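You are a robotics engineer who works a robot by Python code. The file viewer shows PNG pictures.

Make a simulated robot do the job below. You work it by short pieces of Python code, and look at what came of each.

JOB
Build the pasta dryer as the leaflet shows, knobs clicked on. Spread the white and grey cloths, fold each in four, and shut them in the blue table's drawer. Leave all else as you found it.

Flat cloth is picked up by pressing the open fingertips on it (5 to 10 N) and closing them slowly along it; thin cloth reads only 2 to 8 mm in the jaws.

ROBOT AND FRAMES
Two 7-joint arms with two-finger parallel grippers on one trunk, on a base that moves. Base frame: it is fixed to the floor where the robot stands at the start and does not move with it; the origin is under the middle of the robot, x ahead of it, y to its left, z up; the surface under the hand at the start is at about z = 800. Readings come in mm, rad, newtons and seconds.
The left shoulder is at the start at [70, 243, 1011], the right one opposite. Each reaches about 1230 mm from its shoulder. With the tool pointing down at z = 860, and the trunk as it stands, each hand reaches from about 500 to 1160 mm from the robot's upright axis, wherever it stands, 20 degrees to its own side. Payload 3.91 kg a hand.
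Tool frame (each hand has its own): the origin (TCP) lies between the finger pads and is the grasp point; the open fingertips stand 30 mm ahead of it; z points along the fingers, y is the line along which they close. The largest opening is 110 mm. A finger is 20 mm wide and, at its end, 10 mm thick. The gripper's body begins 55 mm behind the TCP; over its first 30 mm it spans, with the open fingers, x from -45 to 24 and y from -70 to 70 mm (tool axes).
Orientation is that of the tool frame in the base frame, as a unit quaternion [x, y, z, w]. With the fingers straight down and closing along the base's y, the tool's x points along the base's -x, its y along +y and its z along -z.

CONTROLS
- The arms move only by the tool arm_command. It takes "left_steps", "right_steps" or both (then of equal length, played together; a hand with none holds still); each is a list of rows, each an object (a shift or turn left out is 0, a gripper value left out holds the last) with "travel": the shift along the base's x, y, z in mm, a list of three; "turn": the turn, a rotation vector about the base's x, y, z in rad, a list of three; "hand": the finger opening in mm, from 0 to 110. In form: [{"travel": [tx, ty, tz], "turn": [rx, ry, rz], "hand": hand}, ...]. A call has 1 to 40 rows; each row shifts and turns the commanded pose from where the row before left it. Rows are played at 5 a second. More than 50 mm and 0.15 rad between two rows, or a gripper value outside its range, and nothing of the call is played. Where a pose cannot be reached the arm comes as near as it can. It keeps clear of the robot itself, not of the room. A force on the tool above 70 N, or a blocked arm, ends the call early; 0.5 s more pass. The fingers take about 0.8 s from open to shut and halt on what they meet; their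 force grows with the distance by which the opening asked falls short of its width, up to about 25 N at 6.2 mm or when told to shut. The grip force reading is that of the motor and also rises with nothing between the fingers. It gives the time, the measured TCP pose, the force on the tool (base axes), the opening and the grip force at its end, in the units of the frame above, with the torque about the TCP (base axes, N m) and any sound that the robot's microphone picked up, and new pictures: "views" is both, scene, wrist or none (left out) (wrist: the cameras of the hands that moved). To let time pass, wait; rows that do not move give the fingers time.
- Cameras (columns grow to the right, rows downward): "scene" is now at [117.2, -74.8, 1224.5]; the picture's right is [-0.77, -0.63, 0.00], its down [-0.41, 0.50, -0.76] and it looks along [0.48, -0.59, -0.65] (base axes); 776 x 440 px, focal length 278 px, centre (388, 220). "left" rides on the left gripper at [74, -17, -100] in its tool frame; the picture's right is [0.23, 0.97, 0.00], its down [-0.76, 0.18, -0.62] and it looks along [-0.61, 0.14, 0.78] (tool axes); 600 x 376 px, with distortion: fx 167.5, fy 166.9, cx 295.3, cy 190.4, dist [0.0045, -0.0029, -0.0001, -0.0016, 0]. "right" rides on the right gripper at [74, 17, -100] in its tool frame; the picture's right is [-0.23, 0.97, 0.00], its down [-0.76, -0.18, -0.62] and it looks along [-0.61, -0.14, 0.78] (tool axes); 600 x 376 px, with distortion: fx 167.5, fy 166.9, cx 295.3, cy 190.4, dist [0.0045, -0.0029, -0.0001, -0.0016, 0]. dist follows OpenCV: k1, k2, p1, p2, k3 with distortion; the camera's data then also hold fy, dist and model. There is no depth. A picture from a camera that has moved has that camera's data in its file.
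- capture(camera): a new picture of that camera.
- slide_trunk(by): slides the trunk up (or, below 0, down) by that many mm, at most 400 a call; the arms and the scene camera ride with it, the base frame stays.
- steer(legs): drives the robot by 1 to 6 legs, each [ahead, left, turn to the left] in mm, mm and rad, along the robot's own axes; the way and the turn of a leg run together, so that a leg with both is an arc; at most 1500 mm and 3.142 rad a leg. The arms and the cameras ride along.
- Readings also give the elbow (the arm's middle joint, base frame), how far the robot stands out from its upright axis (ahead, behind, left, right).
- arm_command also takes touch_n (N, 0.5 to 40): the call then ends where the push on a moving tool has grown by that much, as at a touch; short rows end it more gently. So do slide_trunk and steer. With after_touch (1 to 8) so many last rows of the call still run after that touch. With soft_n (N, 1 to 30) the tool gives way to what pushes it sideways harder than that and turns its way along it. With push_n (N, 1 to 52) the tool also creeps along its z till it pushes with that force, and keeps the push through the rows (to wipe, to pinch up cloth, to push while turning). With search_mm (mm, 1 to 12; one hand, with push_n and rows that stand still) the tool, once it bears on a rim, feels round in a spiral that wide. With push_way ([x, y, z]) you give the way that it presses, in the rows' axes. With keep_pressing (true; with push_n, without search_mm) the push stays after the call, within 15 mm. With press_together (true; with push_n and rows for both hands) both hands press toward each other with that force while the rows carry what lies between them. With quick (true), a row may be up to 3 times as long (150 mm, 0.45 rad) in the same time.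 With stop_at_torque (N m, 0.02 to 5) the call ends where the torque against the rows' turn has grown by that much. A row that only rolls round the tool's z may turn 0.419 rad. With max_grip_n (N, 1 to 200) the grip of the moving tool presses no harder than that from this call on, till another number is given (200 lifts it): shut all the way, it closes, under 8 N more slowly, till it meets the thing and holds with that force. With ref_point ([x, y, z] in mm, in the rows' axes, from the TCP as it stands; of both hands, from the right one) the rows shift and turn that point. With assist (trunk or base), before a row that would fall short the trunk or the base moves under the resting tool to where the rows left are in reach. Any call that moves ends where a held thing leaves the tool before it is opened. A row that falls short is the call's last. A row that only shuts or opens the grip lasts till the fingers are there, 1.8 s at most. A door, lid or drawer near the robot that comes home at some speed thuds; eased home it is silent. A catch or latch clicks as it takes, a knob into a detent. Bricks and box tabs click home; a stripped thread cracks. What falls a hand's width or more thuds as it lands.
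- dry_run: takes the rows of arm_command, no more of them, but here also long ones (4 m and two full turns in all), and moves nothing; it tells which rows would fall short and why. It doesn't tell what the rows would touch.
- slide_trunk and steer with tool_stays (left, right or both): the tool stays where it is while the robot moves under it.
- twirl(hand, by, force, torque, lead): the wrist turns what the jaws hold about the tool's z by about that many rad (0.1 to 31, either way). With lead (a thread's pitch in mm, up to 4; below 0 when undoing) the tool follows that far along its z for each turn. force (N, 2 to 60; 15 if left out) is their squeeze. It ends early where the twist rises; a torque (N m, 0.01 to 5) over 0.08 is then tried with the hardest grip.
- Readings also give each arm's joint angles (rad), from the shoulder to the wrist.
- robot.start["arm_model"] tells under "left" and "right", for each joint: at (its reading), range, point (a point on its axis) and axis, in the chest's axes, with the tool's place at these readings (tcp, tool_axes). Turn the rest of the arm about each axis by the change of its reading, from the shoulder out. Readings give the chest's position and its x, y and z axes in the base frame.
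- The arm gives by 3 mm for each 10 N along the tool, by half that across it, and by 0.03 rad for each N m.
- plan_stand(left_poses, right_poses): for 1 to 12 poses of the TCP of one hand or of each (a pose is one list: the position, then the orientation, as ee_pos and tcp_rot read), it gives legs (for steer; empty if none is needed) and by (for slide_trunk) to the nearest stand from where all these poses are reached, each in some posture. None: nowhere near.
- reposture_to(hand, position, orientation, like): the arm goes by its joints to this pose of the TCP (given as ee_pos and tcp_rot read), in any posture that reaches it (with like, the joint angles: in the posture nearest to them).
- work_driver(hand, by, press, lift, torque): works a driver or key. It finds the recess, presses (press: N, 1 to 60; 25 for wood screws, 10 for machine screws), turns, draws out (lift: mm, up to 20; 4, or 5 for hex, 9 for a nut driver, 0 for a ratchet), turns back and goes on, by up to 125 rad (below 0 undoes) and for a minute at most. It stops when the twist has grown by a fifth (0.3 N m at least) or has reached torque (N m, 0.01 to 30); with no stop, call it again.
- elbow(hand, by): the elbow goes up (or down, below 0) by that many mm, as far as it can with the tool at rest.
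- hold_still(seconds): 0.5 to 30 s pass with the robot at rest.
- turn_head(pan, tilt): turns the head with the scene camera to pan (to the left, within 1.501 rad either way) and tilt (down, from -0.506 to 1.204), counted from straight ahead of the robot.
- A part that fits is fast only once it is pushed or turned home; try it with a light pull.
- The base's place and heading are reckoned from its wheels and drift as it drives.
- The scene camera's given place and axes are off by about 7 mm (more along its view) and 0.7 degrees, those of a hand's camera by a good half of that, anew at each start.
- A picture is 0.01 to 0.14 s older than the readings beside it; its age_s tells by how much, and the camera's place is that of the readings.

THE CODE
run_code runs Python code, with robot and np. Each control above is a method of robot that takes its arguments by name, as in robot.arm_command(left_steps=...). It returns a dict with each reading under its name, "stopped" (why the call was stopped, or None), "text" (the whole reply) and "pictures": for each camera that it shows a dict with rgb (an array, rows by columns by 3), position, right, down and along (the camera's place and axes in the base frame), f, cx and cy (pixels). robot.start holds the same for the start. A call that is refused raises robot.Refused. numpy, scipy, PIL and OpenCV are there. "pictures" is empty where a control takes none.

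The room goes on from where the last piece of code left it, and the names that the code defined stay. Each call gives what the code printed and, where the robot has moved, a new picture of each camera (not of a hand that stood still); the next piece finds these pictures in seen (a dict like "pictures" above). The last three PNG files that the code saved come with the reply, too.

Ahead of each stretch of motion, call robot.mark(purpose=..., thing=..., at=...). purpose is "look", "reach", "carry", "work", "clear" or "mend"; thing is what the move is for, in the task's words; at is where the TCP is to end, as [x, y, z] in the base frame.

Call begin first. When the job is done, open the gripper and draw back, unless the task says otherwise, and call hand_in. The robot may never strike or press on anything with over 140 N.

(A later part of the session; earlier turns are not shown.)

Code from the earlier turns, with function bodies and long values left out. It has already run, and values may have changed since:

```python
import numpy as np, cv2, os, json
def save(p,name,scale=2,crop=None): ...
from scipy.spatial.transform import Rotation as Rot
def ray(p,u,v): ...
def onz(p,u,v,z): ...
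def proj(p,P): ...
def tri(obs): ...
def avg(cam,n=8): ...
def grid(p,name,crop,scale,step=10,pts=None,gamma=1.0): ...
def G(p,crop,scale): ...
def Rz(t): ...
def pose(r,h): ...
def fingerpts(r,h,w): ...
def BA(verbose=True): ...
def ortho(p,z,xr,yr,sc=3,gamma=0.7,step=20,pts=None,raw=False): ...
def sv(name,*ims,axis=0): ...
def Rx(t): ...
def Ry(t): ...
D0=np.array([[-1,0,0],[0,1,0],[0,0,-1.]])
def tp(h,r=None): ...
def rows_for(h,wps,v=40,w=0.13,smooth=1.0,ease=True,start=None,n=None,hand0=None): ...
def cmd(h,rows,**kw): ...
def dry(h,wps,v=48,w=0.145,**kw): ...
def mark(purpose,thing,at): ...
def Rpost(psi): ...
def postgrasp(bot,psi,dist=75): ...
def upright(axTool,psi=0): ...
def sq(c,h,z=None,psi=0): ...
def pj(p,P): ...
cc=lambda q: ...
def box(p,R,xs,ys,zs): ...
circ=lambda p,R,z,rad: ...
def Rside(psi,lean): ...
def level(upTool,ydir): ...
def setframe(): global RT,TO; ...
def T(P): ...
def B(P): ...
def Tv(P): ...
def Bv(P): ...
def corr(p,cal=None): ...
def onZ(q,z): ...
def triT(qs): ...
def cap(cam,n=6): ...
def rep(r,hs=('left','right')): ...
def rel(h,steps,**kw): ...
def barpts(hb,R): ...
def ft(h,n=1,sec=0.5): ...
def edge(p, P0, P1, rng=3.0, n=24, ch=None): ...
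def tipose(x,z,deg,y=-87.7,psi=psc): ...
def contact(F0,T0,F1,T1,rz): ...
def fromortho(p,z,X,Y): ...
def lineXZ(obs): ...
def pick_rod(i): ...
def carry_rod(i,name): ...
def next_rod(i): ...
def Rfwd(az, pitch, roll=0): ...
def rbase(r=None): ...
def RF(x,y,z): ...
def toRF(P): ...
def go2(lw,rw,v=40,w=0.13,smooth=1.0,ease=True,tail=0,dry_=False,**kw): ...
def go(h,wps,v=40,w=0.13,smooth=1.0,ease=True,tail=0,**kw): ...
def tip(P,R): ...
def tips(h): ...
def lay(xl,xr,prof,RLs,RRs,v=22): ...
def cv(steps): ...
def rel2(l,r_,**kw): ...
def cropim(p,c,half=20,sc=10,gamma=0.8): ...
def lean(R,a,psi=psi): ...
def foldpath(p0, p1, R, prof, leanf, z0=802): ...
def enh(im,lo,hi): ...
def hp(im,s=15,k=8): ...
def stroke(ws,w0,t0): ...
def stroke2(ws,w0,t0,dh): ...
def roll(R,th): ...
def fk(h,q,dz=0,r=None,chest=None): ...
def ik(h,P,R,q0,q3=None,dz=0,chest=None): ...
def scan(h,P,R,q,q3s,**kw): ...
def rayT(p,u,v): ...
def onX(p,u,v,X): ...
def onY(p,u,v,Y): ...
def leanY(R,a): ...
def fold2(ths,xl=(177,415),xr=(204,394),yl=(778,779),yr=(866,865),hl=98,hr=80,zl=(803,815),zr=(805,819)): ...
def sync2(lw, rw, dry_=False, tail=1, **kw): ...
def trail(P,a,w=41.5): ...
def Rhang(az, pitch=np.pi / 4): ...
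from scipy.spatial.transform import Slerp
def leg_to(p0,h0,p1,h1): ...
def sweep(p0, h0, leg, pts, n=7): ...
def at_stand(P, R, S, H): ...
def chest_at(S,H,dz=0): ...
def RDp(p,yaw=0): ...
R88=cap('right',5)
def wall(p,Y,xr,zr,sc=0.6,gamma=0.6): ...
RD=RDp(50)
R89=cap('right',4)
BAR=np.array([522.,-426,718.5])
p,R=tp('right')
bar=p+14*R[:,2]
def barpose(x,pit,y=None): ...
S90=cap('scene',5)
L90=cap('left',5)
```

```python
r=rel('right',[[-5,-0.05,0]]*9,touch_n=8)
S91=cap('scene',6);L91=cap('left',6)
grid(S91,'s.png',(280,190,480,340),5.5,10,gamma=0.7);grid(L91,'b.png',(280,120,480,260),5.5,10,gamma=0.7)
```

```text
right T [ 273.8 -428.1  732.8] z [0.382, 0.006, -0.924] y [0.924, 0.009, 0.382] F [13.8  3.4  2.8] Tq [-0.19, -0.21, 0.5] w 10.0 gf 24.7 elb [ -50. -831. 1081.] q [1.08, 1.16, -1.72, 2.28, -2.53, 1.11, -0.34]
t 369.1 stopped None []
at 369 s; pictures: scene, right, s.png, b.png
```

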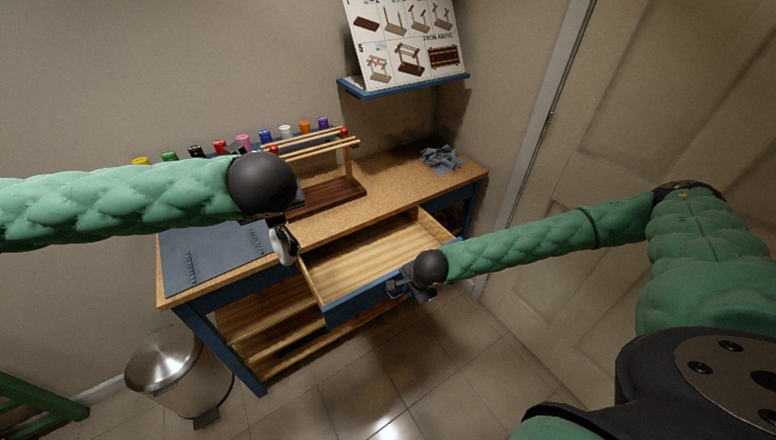

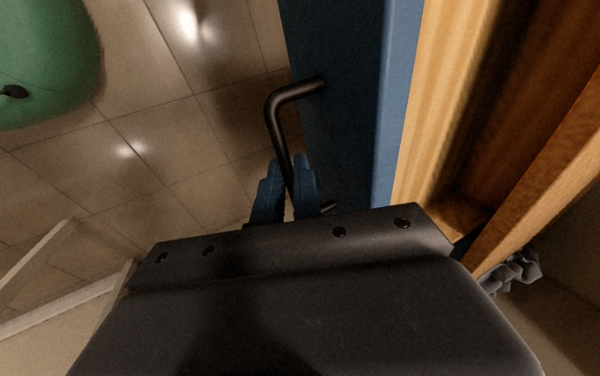

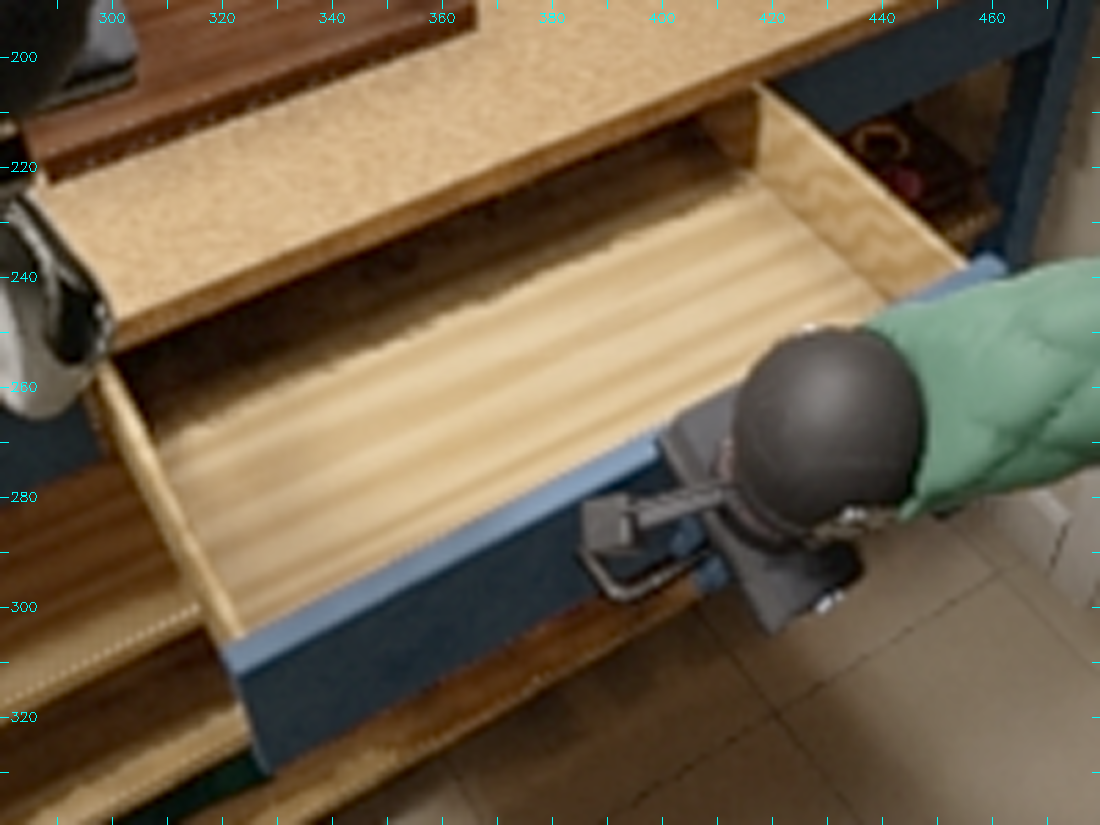

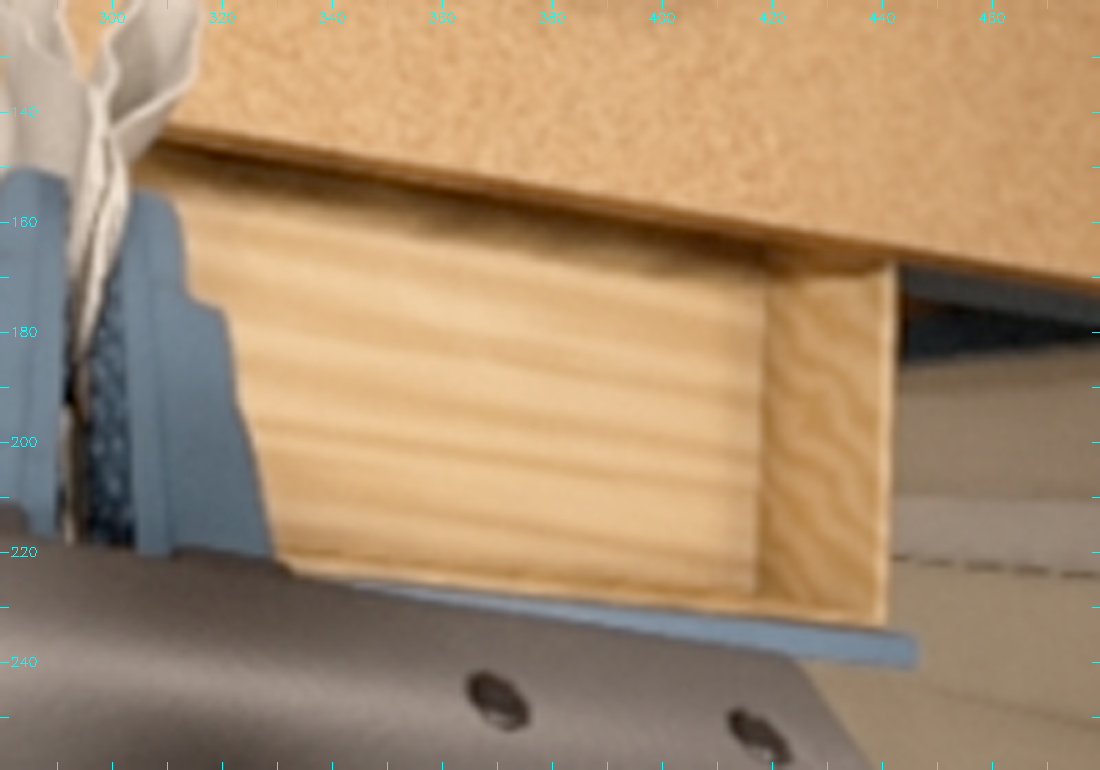

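```python
def lineX(a,b,c,d):
    # closest points between planes: line from 2 px in view 1, 2 px in view 2
    def plane(p,u1,u2):
        o,d1=rayT(p,*u1);_,d2=rayT(p,*u2);n=np.cross(d1,d2);n/=np.linalg.norm(n);return o,n
    o1,n1=plane(*a);o2,n2=plane(*b);return [np.linalg.solve(np.array([n1,n2,ax_]),[n1@o1,n2@o2,v]) for ax_,v in (c,d)]
ex=np.array([1.,0,0])
print('right floor line',lineX((S91,(417.3,221.5),(441,244.5)),(L91,(418.8,166),(417,226)),(ex,360),(ex,530)))
print('right top line',lineX((S91,(417,205.8),(453.5,238)),(L91,(440.5,168),(438.5,231)),(ex,360),(ex,530)))
print('front right top',triT([(S91,462.5,238),(L91,446,240.5)]))
for z in (755,765,775): print(z,'left wall',onZ((S91,300.5,256),z),onZ((S91,324.5,305),z),'front L',onZ((S91,322.5,312),z))
print('front inner floor',onZ((L91,417,226.5),690),onZ((L91,380,224.5),690),'front inner top',onZ((L91,380,226),762))
print('table edge',onZ((L91,380,152.5),803))
```

```text
right floor line [array([ 360. , -653.4,  688.3]), array([ 530. , -661.8,  678.1])]
right top line [array([ 360. , -657.5,  759.8]), array([ 530. , -650.7,  766.5])]
front right top (array([ 322.4, -671.6,  772.2]), [array([-0.1,  0.3]), array([ 0.5, -0. ])])
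755 left wall [ 545.9 -195.   755. ] [ 340.7 -194.3  755. ] front L [ 323.9 -182.   755. ]
765 left wall [ 536.2 -194.1  765. ] [ 334.1 -193.3  765. ] front L [ 317.5 -181.2  765. ]
775 left wall [ 526.5 -193.1  775. ] [ 327.5 -192.4  775. ] front L [ 311.2 -180.4  775. ]
front inner floor [ 351.4 -651.9  690. ] [ 344.1 -510.9  690. ] front inner top [ 342.8 -458.6  762. ]
table edge [ 540.6 -414.9  803. ]
at 369 s; pictures: none, as the robot has not moved
```

```python
S91=cap('scene',12);L91=cap('left',12)
sv('a.png',ortho(S91,806,(540,860),(-1030,-760),2.4,step=20,gamma=0.6),ortho(L91,806,(540,860),(-1030,-760),2.4,step=20,gamma=0.6),axis=1)
grid(S91,'s.png',(405,130,480,185),12,10,gamma=0.6);grid(L91,'b.png',(485,80,570,165),10,10,gamma=0.6)
```

```text
at 369 s; pictures: a.png, s.png, b.png
```

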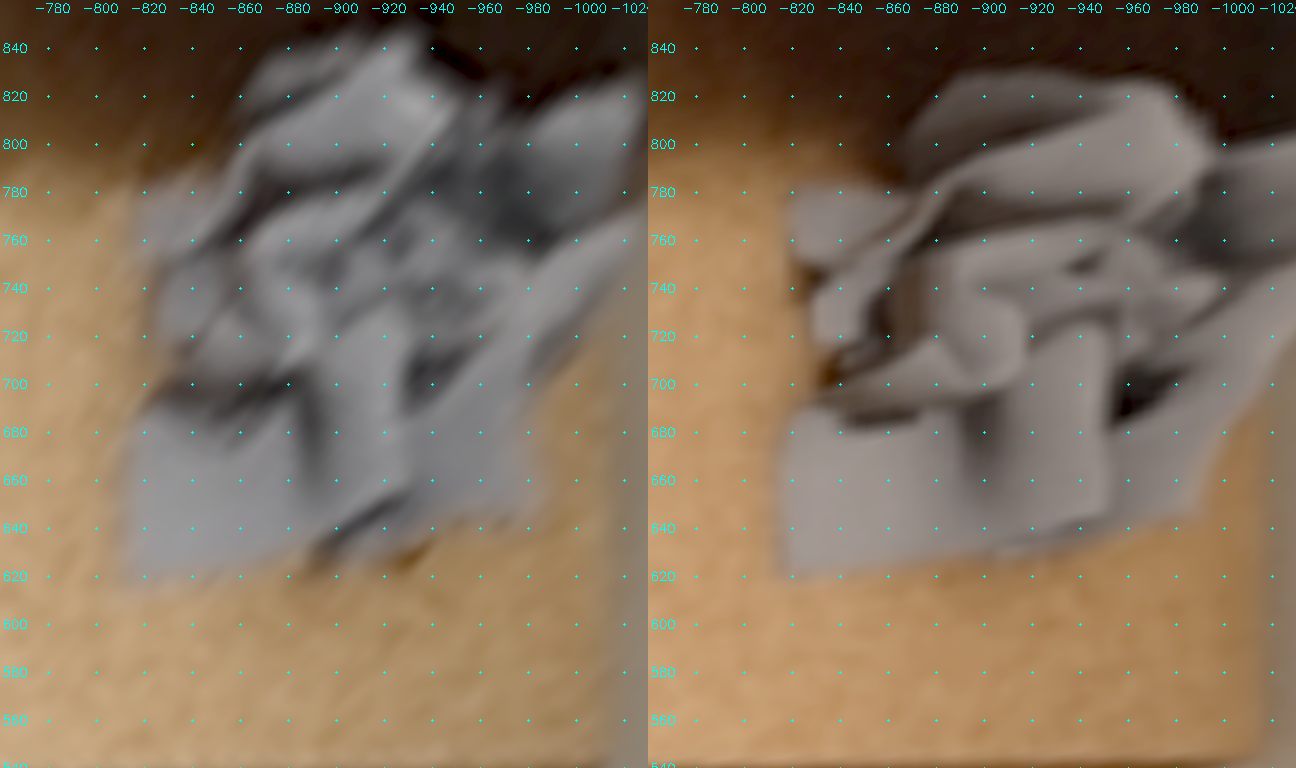

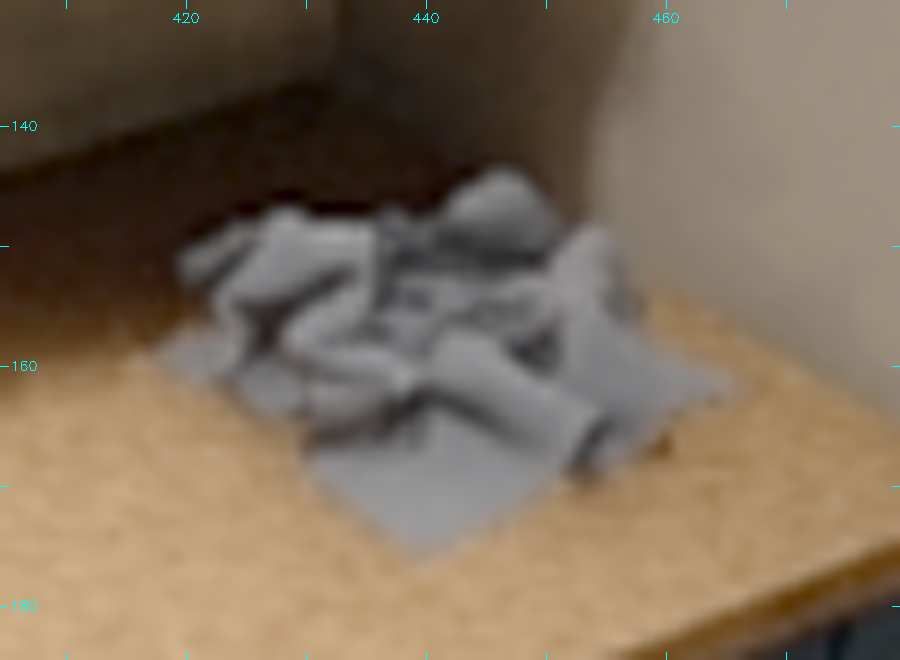

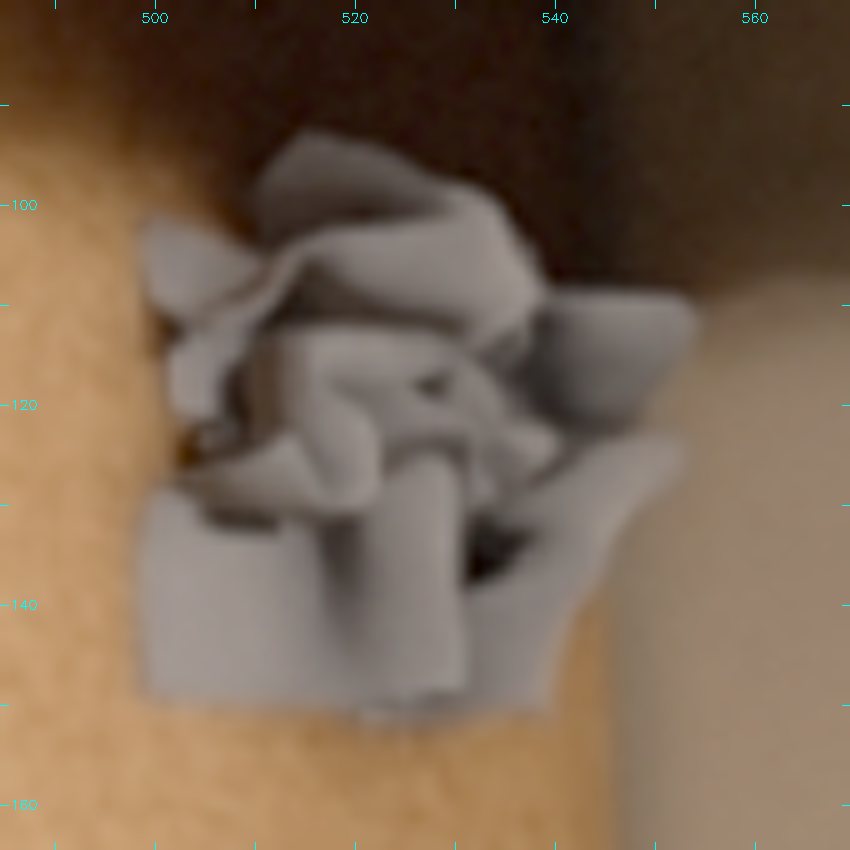

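```python
p,R=tp('right')
mark('clear','drawer handle',p-45*R[:,2])
rel('right',[{'travel':[2.5,0,0]},{'hand':30},{'travel':-8*R[:,2]},{'travel':-20*R[:,2]}])
RG=Rz(np.radians(8))@D0
def RLay(p,lean,az=0): return Rx(-np.radians(lean))@Rhang(np.radians(az),np.radians(p))
print(RLay(68,40))
Rm=Slerp([0,1],Rot.from_matrix([R,RG]))
rw=[(np.array([270,-460,830.]),Rm(0.1).as_matrix(),34),(np.array([420,-680,930.]),Rm(0.6).as_matrix(),36),(tip([622,-836,865],RG),RG,36)]
Rl=tp('left')[1]
lw=[(tp('left')[0]+[5,-15,0],Rl),(tip([440,-300,1020],RLay(58,0)),RLay(58,0)),(tip([462,-440,925],RLay(66,0)),RLay(66,0))]
mark('carry','white cloth',lw[-1][0])
go2(lw,rw,v=38,w=0.13,tail=3)
S92=cap('scene',5);L92=cap('left',4);R92=cap('right',6)
grid(S92,'s.png',(280,150,480,320),5,10,gamma=0.7)
sv('a.png',ortho(R92,805,(560,820),(-1030,-760),3,step=20,gamma=0.6))
```

```text
right T [ 261.4 -429.4  757.6] z [0.374, 0.004, -0.927] y [0.927, -0.01, 0.374] F [-0.6  0.2  0.2] Tq [-0.05, -0.06, -0.01] w 30.0 gf 0.1 elb [ -58. -836. 1096.] q [1.11, 1.18, -1.72, 2.33, -2.5, 1.13, -0.32]
t 370.6 stopped None []
[[ 0.9  0.   0.4]
 [ 0.2 -0.8 -0.6]
 [ 0.3  0.6 -0.7]]
21 right hand would fall short: row 16, 17, 18 (row 16: joint 7 at its end (1 is at the shoulder); short by 23.0 mm and 0.07 rad; another posture of the arm reaches the last pose; with assist the robot looks for a place from which the rows are in reach)
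Traceback (most recent call last):
  File "code163", line 12, in <module>
    go2(lw,rw,v=38,w=0.13,tail=3)
    ~~~^^^^^^^^^^^^^^^^^^^^^^^^^^
  File "code93", line 7, in go2
    if not dry_: raise RuntimeError('dry run failed')
                 ^^^^^^^^^^^^^^^^^^^^^^^^^^^^^^^^^^^^
RuntimeError: dry run failed
at 371 s; pictures: scene, right
```

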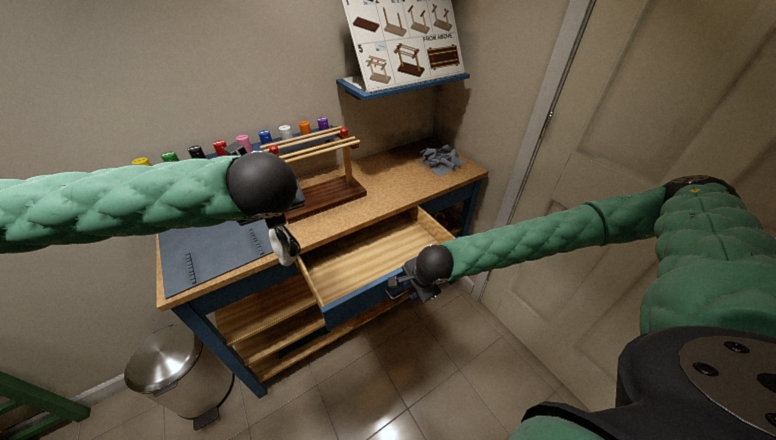

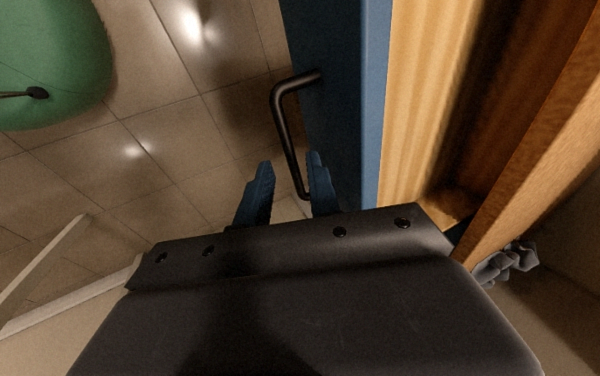

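```python
p,R=tp('right')
for yw in (0,-6,-12):
    q,e=ik('right',tip([637,-841,803],D0),Rz(np.radians(yw))@D0,np.array([1.4,0.5,-1.7,0.6,-1.5,1.3,-2.8]));print(yw,np.round(q,2).tolist(),e,fk('right',q)[2][3])
RG=Rz(np.radians(-6))@D0
Rm=Slerp([0,1],Rot.from_matrix([R,RG]))
rw=[(np.array([270,-460,830.]),Rm(0.1).as_matrix(),34),(np.array([420,-680,930.]),Rm(0.6).as_matrix(),36),(tip([622,-836,865],RG),RG,36)]
go2(lw,rw,v=38,w=0.13,tail=3,dry_=True)
print(robot.dry_run(right_steps=rows_for('right',rw+[(tip([637,-841,803],RG),RG)],v=45,w=0.14))['text'])
```

```text
0 [1.46, 0.84, -1.76, 0.97, -1.57, 1.25, -3.0] 0.5887741337290096 [ 127.3 -753.5 1156. ]
-6 [1.42, 0.82, -1.68, 0.9, -1.57, 1.3, -3.0] 0.38725119762180604 [ 135.3 -745.4 1142.2]
-12 [1.38, 0.79, -1.61, 0.81, -1.57, 1.34, -3.0] 0.1899465427210068 [ 146.4 -734.3 1130.7]
21 right hand would fall short: row 17, 18 (row 17: joint 7 at its end (1 is at the shoulder); short by 9.0 mm and 0.017 rad; another posture of the arm reaches the last pose; with assist the robot looks for a place from which the rows are in reach)
right hand would fall short: row 15, 16, 17 (row 15: joint 7 at its end (1 is at the shoulder); short by 20.0 mm and 0.035 rad; another posture of the arm reaches the last pose; with assist the robot looks for a place from which the rows are in reach)
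at 371 s; pictures: scene
```

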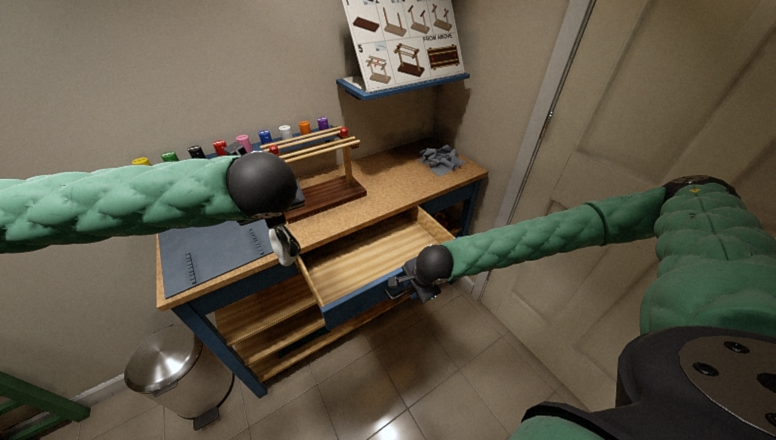

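```python
RG=Rz(np.radians(184))@D0
Rm=Slerp([0,1],Rot.from_matrix([R,RG]))
rw=[(np.array([270,-460,830.]),Rm(0.1).as_matrix(),34),(np.array([420,-680,930.]),Rm(0.6).as_matrix(),36),(tip([625,-838,875],RG),RG,36)]
print(robot.dry_run(right_steps=rows_for('right',rw+[(tip([637,-841,803],RG),RG)],v=45,w=0.14))['text'])
mark('carry','white cloth',lw[-1][0])
go2(lw,rw,v=36,w=0.13,tail=3)
S92=cap('scene',5);L92=cap('left',4);R92=cap('right',6)
grid(S92,'s.png',(280,150,480,320),5,10,gamma=0.7)
sv('a.png',ortho(R92,805,(560,820),(-1030,-760),3,step=20,gamma=0.6))
```

```text
every row is in reach
left T [ 449.9 -440.1  952.2] z [0.41, 0.0, -0.912] y [0.002, -1.0, 0.001] F [ 0.3 -0.1  0. ] Tq [0.02, 0.04, 0.02] w 6.0 gf 9.5 elb [ 393.   67. 1131.] q [1.43, 0.04, -1.55, 1.62, 1.0, -1.64, -1.45]
right T [ 625.7 -837.5  903.9] z [-0.003, 0.008, -1.0] y [0.074, -0.997, -0.008] F [-0.3  0.2  0.2] Tq [-0.07, -0.03, 0.01] w 37.0 gf 0.1 elb [ 122. -757. 1148.] q [1.41, 0.85, -1.46, 0.91, -1.65, 1.49, -0.15]
t 376.1 stopped None []
at 376 s; pictures: scene, right, left, s.png, a.png
```

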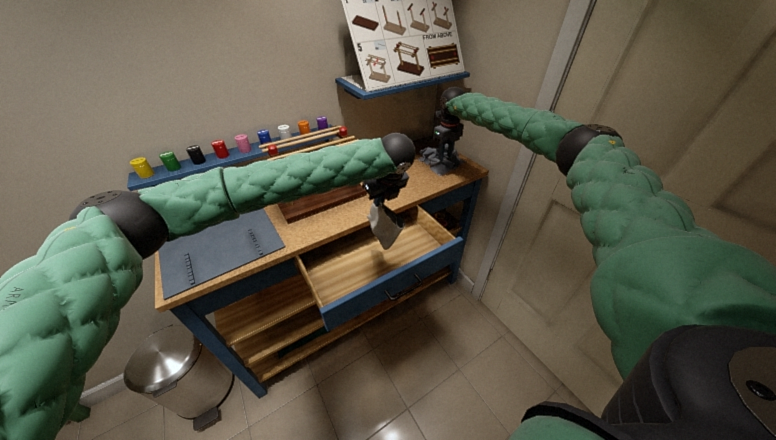

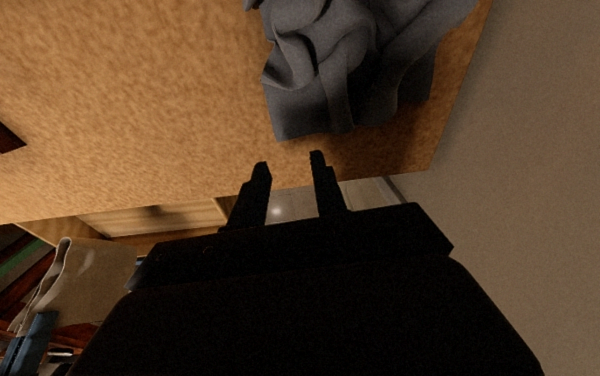

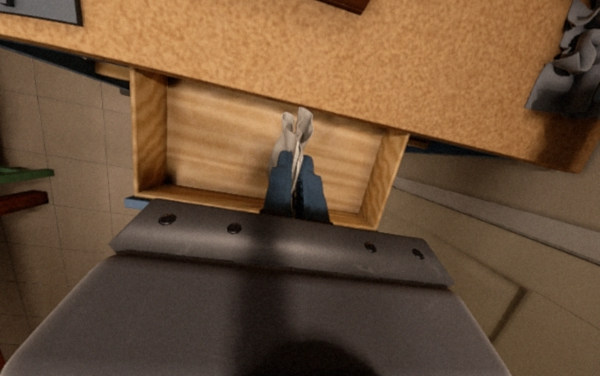

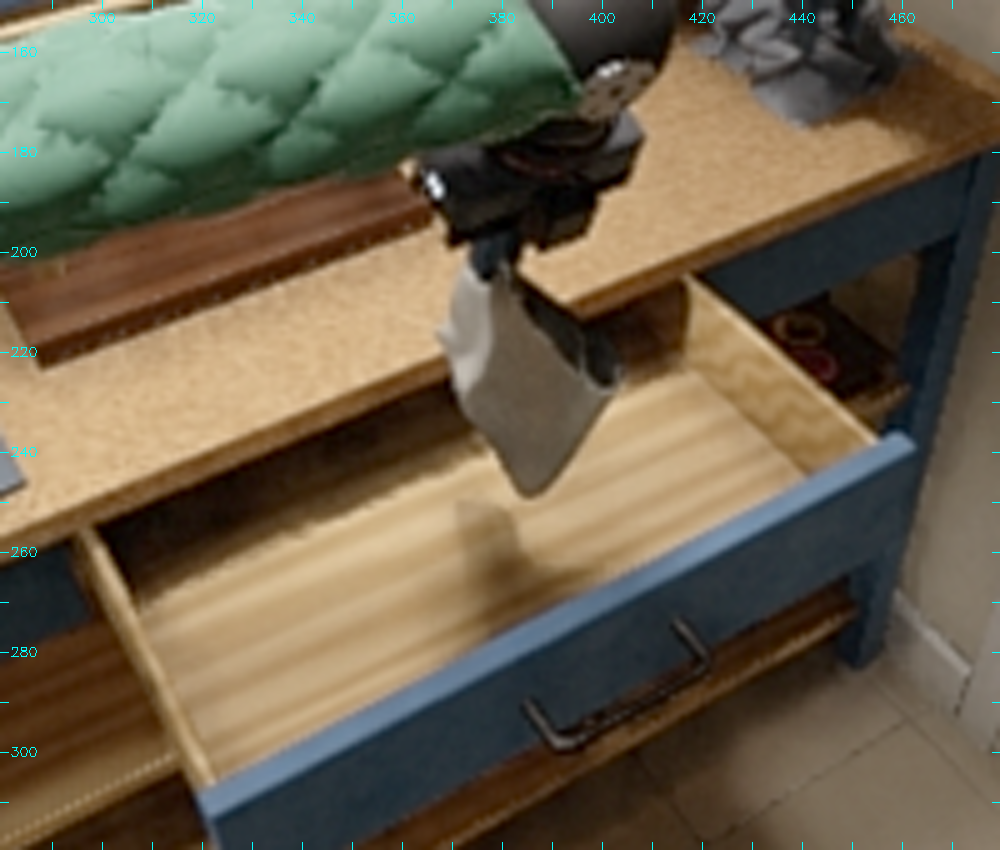

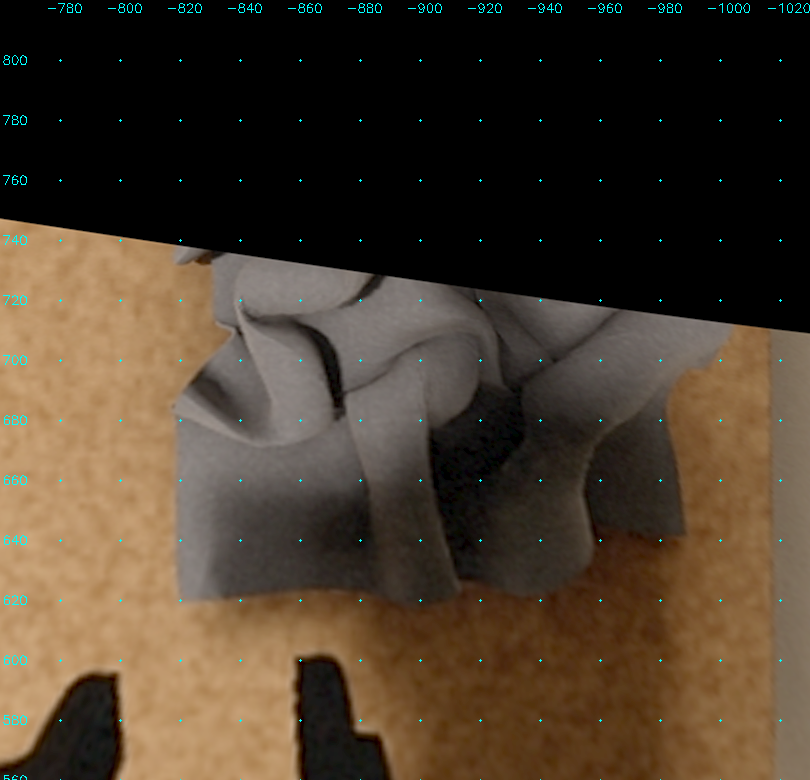

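```python
grid(R92,'b.png',(0,220,160,376),6,10,gamma=0.7);grid(L92,'c.png',(110,50,430,240),3.4,20,gamma=0.8)
for uv in ((385.5,248.5),(402,226),(367,217)): print([onY(S92,*uv,Y).round().tolist() for Y in (-430,-445,-460)])
print('tips',tips('left'))
print('floor',triT([(L91,417,226.5),(L92,358.5,213.5)]))
```

```text
[[408.0, -430.0, 784.0], [433.0, -445.0, 752.0], [459.0, -460.0, 719.0]]
[[322.0, -430.0, 947.0], [344.0, -445.0, 922.0], [365.0, -460.0, 898.0]]
[[523.0, -430.0, 829.0], [555.0, -445.0, 798.0], [587.0, -460.0, 768.0]]
tips [ 462.2 -440.1  924.8]
floor (array([ 350. , -652.2,  691.9]), [array([0.5, 0.5]), array([-0.4, -0.8])])
at 376 s; pictures: b.png, c.png
```

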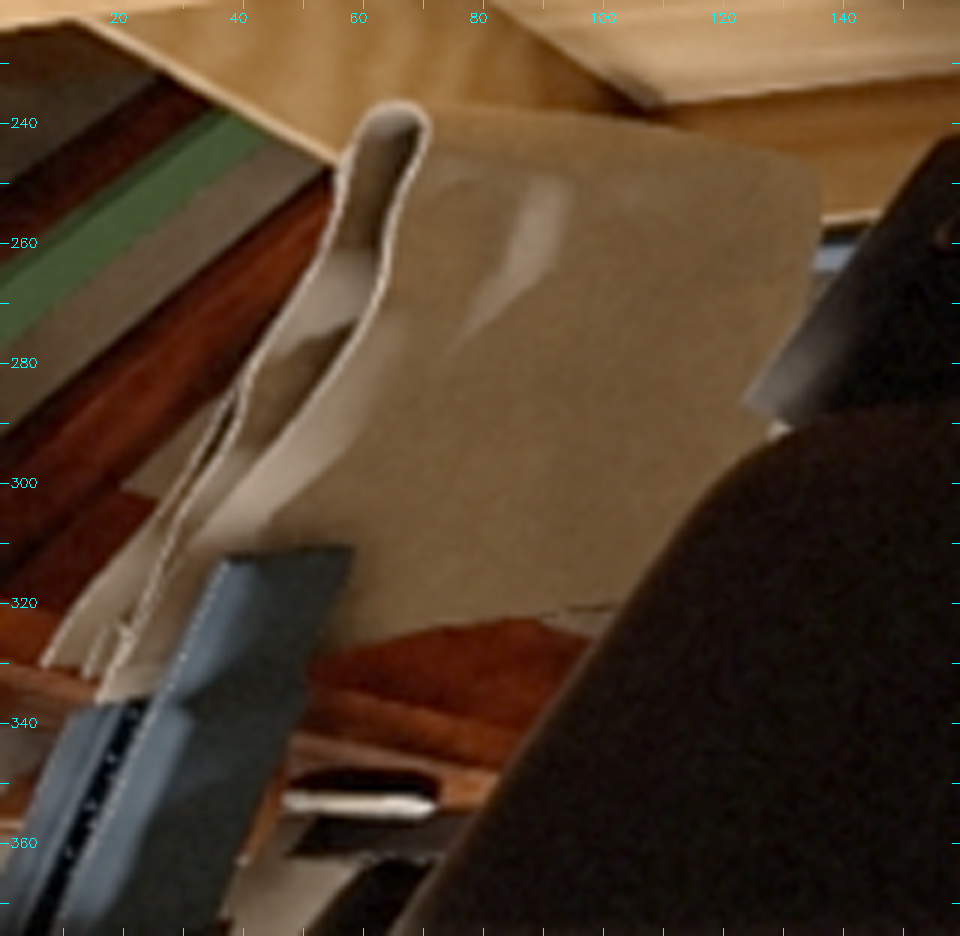

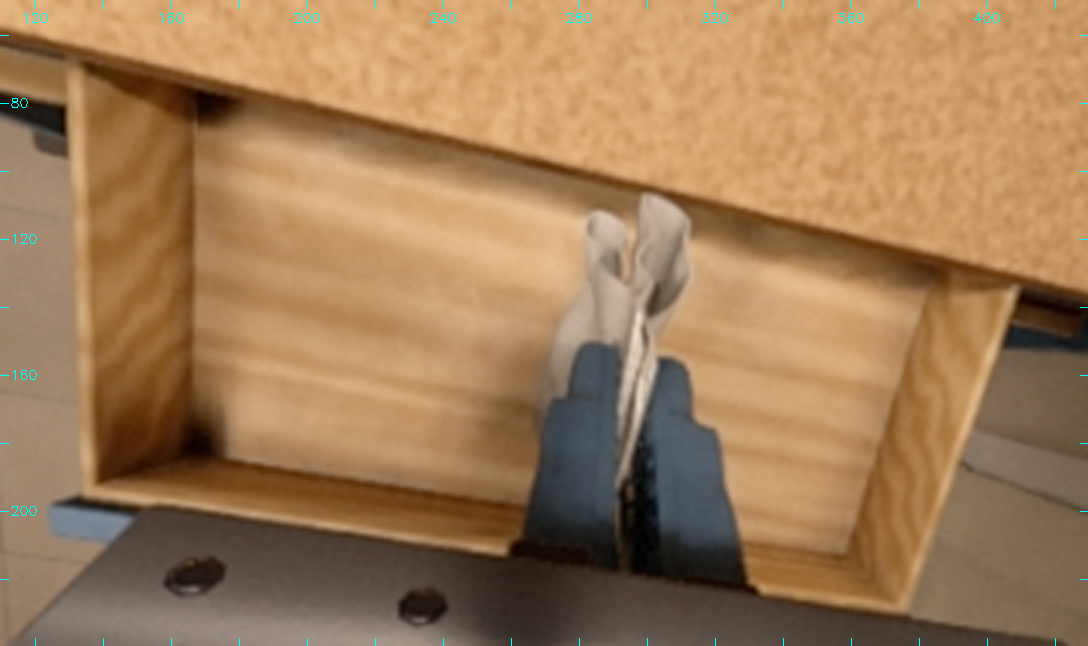

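```python
print('crease corner (-Y half)',triT([(R92,66,237),(L92,301,107.5)]))
print('bottom',triT([(R92,135,250),(S92,385.5,248.5)]),[onY(R92,135,250,Y).round().tolist() for Y in (-430,-440,-450)])
print('floor front-left',onZ((L92,166,184.5),690),'front right',onZ((L92,358.5,213.5),690),'front top',onZ((L92,240,205),763),'edge',onZ((L92,300,104),803))
print('left floor line',lineX((L92,(166,90),(166,180)),(R92,(81,220),(108,237)),(ex,360),(ex,500)))
```

```text
crease corner (-Y half) (array([ 523.2, -445. ,  836.7]), [array([-1.5, -0.4]), array([0.3, 1.5])])
bottom (array([ 402.7, -430.3,  786.8]), [array([-1.6, -0.1]), array([0.9, 0.4])]) [[399.0, -430.0, 785.0], [406.0, -440.0, 790.0], [413.0, -450.0, 795.0]]
floor front-left [ 340.4 -201.   690. ] front right [ 347.6 -655.1  690. ] front top [ 349.  -372.9  763. ] edge [ 536.7 -444.5  803. ]
left floor line [array([ 360. , -194.9,  680.4]), array([ 500. , -196.2,  687.5])]
at 376 s; pictures: none, as the robot has not moved
```

```python
def RLay(p,lean,az=0): return Rz(np.radians(az))@Rx(-np.radians(lean))@Rhang(0,np.radians(p))
def handpts(P,R,h='left',w=6):
    s=-17 if h=='left' else 17
    d={'cam':[[74+a,s+b,-100+c] for a in(-18,18) for b in(-18,18) for c in(-18,18)],
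       'body':[[a,b,c] for a in(-22,22) for b in(-58,58) for c in(-57,-97)],
       'box':[[-45,b,c] for b in(-30,30) for c in(-57,-110)],
       'tips':[[a,b*(w/2+10),30] for a in(-10,10) for b in(-1,1)]}
    return {k:np.array(v)@R.T+P for k,v in d.items()}
def show(P,R,h='left',w=6):
    print('TCP',P.round().tolist(),{k:(v.min(0).round().astype(int).tolist(),v.max(0).round().astype(int).tolist()) for k,v in handpts(P,R,h,w).items()})
END=np.array([484,-335,706.]);AZ=-14;PP=72
dirv=Rz(np.radians(AZ))@np.array([0,1.,0])
def laypath(END,AZ,PP,Rr=128,z0=690,leanmax=36):
    dirv=Rz(np.radians(AZ))@np.array([0,1.,0]);out=[]
    for a in (0,15,32,50,67,80):
        a_=np.radians(a);R=RLay(PP,leanmax*a/80,AZ)
        P=END-dirv*(Rr*(np.sin(np.radians(80))-np.sin(a_)));P[2]=END[2]+(Rr*(np.cos(a_)-np.cos(np.radians(80))))*1.04
        out.append((tip(P,R),R))
    return out
lp=laypath(END,AZ,PP)
for P,R in lp: show(P,R)
```

```text
TCP [445.0, -455.0, 845.0] {'cam': ([461, -471, 940], [513, -425, 985]), 'body': ([381, -512, 892], [462, -386, 944]), 'box': ([363, -470, 885], [393, -407, 935]), 'tips': ([441, -472, 813], [466, -442, 819])}
TCP [453.0, -420.0, 840.0] {'cam': ([473, -424, 930], [525, -375, 980]), 'body': ([392, -469, 880], [472, -342, 945]), 'box': ([374, -429, 876], [403, -362, 933]), 'tips': ([449, -440, 807], [474, -411, 816])}
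TCP [463.0, -382.0, 823.0] {'cam': ([486, -373, 907], [538, -322, 960]), 'body': ([405, -423, 855], [483, -295, 934]), 'box': ([387, -386, 855], [413, -314, 919]), 'tips': ([457, -405, 790], [482, -378, 802])}
TCP [471.0, -349.0, 795.0] {'cam': ([499, -326, 869], [549, -274, 925]), 'body': ([416, -379, 816], [493, -253, 909]), 'box': ([398, -347, 821], [423, -270, 890]), 'tips': ([465, -375, 761], [490, -349, 776])}
TCP [476.0, -327.0, 760.0] {'cam': ([508, -291, 824], [557, -238, 882]), 'body': ([425, -347, 771], [499, -224, 874]), 'box': ([407, -318, 779], [429, -239, 853]), 'tips': ([470, -355, 726], [494, -331, 744])}
TCP [479.0, -316.0, 729.0] {'cam': ([514, -272, 786], [561, -219, 843]), 'body': ([430, -328, 733], [502, -210, 843]), 'box': ([412, -302, 744], [432, -223, 820]), 'tips': ([472, -346, 696], [496, -324, 716])}
at 376 s; pictures: none, as the robot has not moved
```

```python
END=np.array([492,-325,707.]);AZ=-5;PP=72
lp=laypath(END,AZ,PP,leanmax=20)
R0_=RLay(PP,0,AZ)
pre=[(tip([474,-450,885],R0_),R0_),(tip([478,-452,845],R0_),R0_)]
for P,R in pre+lp: show(P,R)
dry('left',pre+lp)
```

```text
TCP [465.0, -449.0, 914.0] {'cam': ([481, -456, 1009], [530, -416, 1054]), 'body': ([409, -507, 961], [473, -387, 1013]), 'box': ([386, -474, 954], [407, -413, 1004]), 'tips': ([463, -464, 882], [485, -436, 888])}
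TCP [469.0, -451.0, 874.0] {'cam': ([485, -458, 969], [534, -418, 1014]), 'body': ([413, -509, 921], [477, -389, 973]), 'box': ([390, -476, 914], [411, -415, 964]), 'tips': ([467, -466, 842], [489, -438, 848])}
TCP [472.0, -450.0, 846.0] {'cam': ([488, -456, 941], [537, -416, 986]), 'body': ([416, -508, 893], [480, -388, 945]), 'box': ([393, -474, 886], [414, -413, 936]), 'tips': ([470, -464, 814], [492, -437, 820])}
TCP [475.0, -415.0, 841.0] {'cam': ([492, -414, 934], [540, -373, 981]), 'body': ([420, -469, 884], [484, -347, 944]), 'box': ([396, -437, 879], [417, -372, 933]), 'tips': ([473, -431, 809], [495, -404, 816])}
TCP [478.0, -378.0, 825.0] {'cam': ([496, -370, 915], [544, -327, 964]), 'body': ([423, -427, 864], [487, -305, 931]), 'box': ([400, -397, 861], [421, -329, 919]), 'tips': ([476, -396, 792], [498, -370, 802])}
TCP [481.0, -346.0, 797.0] {'cam': ([500, -329, 883], [548, -285, 935]), 'body': ([427, -389, 831], [490, -267, 907]), 'box': ([404, -361, 830], [424, -291, 892]), 'tips': ([479, -366, 764], [500, -340, 775])}
TCP [483.0, -324.0, 763.0] {'cam': ([503, -300, 844], [550, -255, 898]), 'body': ([429, -363, 792], [492, -240, 875]), 'box': ([406, -336, 793], [426, -263, 859]), 'tips': ([481, -346, 729], [502, -321, 743])}
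TCP [484.0, -314.0, 734.0] {'cam': ([504, -285, 811], [552, -238, 866]), 'body': ([431, -349, 759], [493, -226, 847]), 'box': ([407, -324, 761], [427, -249, 829]), 'tips': ([481, -337, 700], [503, -313, 714])}
8 every row is in reach
at 376 s; pictures: scene
```

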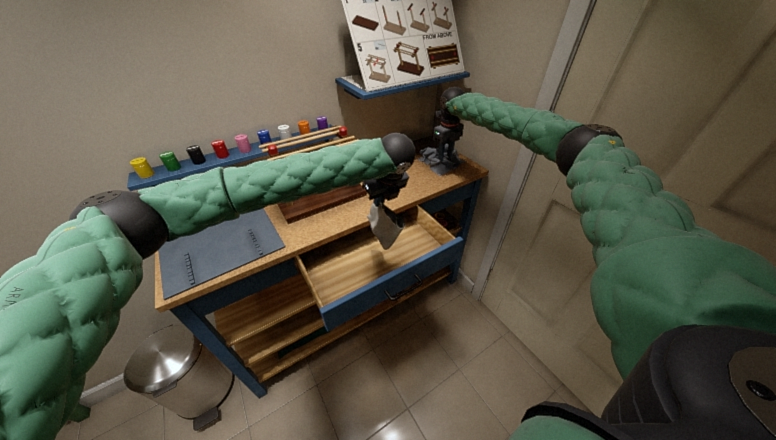

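```python
END=np.array([490,-343,708.])
lp=laypath(END,AZ,PP,leanmax=20)
pre=[(tip([474,-462,885],R0_),R0_),(tip([477,-468,845],R0_),R0_)]
mark('carry','white cloth',lp[-1][0])
go('left',pre+lp[:5],v=20,w=0.08,tail=1)
S93=cap('scene',5);L93=cap('left',5)
grid(S93,'s.png',(290,170,480,320),5.5,10,gamma=0.7);grid(L93,'c.png',(180,50,430,240),4.2,20,gamma=0.7)
```

```text
left T [ 480.4 -342.5  764.1] z [0.279, -0.303, -0.911] y [-0.086, -0.953, 0.29] F [0.1 0.  0.4] Tq [0.06, 0.01, 0.01] w 6.0 gf 9.7 elb [ 362.  214. 1000.] q [1.17, 0.3, -1.57, 1.68, 0.87, -1.17, -1.58]
t 379.5 stopped None []
at 380 s; pictures: scene, left, s.png, c.png
```

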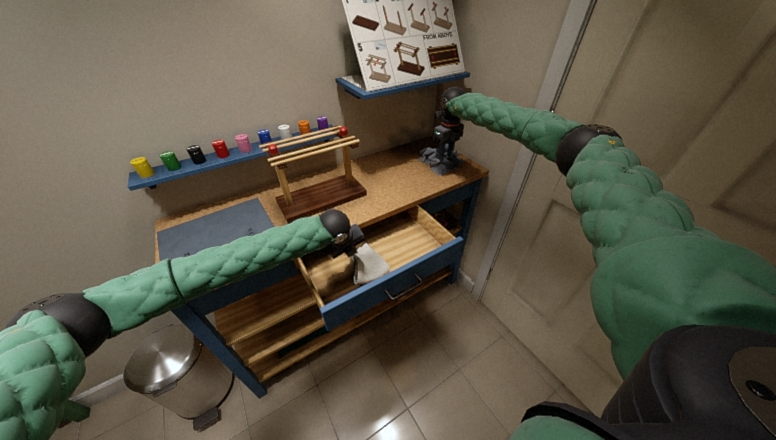

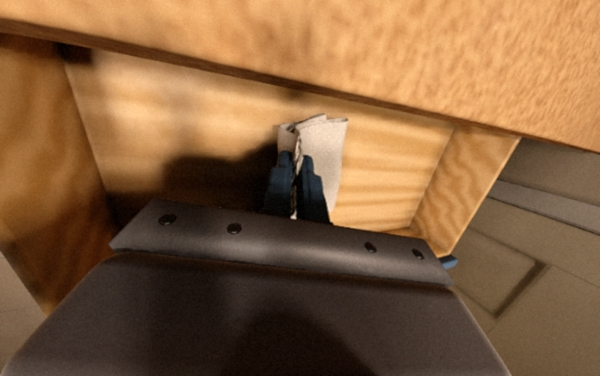

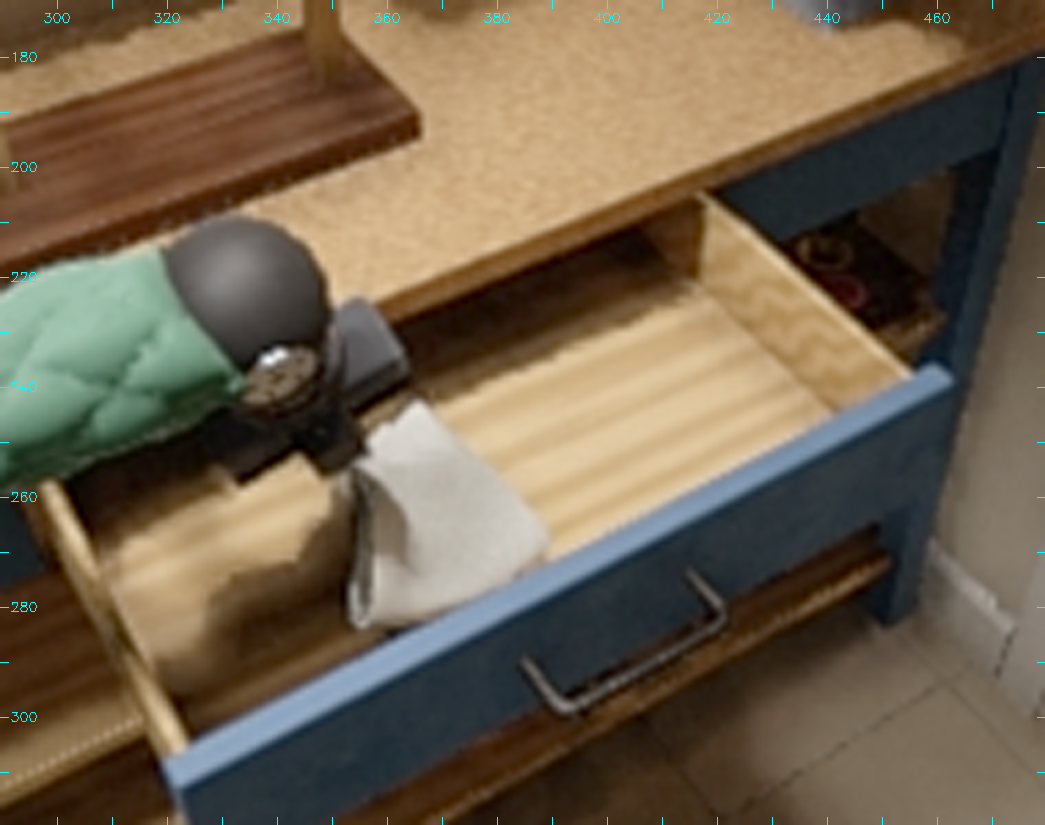

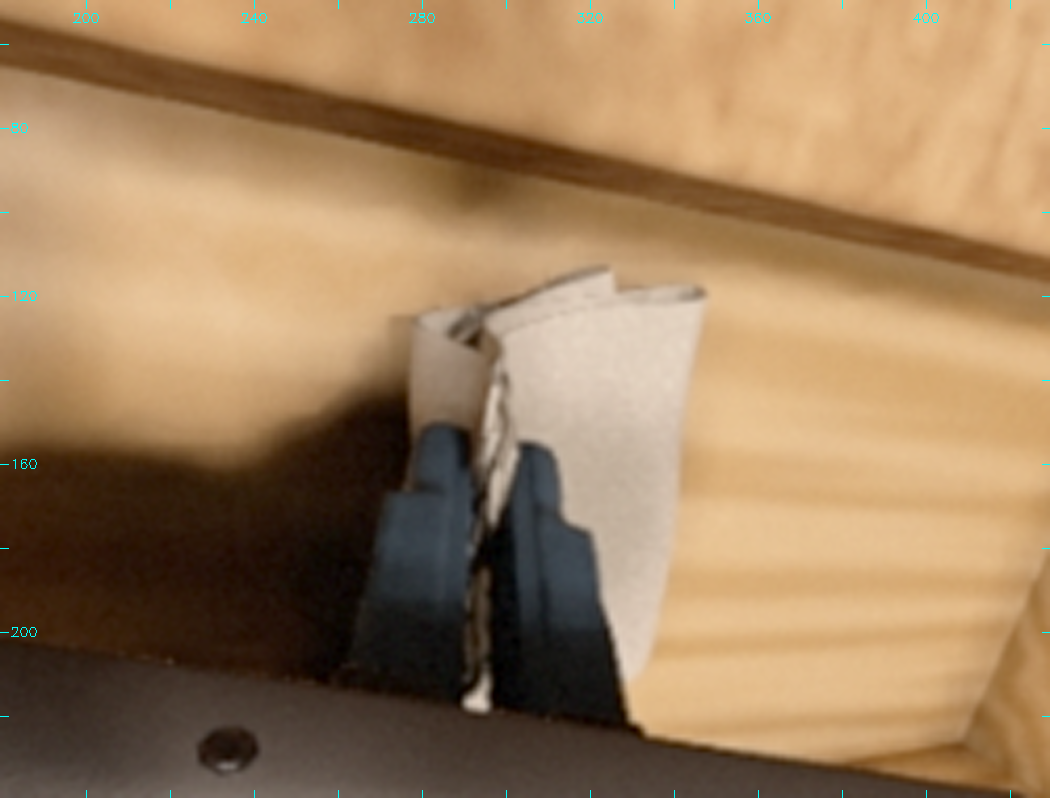

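```python
Ra=RLay(72,20,AZ);Rb=RLay(72,23,AZ)
show(tip([488,-318,708],Rb),Rb)
go('left',[(tip([489,-333,722],Ra),Ra),(tip([488,-318,708],Rb),Rb)],v=12,tail=1)
mark('clear','white cloth',[470,-280,860])
rel('left',[{'hand':16,'travel':[0,-1,2]},{'hand':26,'travel':[0,0,3]},{}])
L94=cap('left',4);S94=cap('scene',4)
grid(S94,'s.png',(290,200,430,310),7,10,gamma=0.7);grid(L94,'c.png',(200,90,400,230),5,20,gamma=0.6)
```

```text
TCP [480.0, -306.0, 734.0] {'cam': ([501, -272, 808], [548, -224, 864]), 'body': ([427, -337, 755], [490, -214, 848]), 'box': ([404, -313, 760], [423, -237, 829]), 'tips': ([477, -330, 700], [499, -306, 716])}
left T [ 479.4 -306.3  734.1] z [0.276, -0.395, -0.876] y [-0.08, -0.918, 0.389] F [ 0.3 -0.2  0.4] Tq [0.08, 0.05, -0.01] w 6.0 gf 9.8 elb [342. 263. 975.] q [1.1, 0.39, -1.56, 1.72, 0.82, -1.04, -1.59]
t 381.0 stopped None []
left T [ 479.6 -307.2  739.3] z [0.274, -0.393, -0.878] y [-0.079, -0.919, 0.387] F [0.2 0.  0.6] Tq [0.04, 0.02, -0.03] w 26.0 gf 0.1 elb [343. 263. 978.] q [1.11, 0.39, -1.56, 1.72, 0.83, -1.04, -1.59]
t 381.9 stopped None []
at 382 s; pictures: scene, left, s.png, c.png
```

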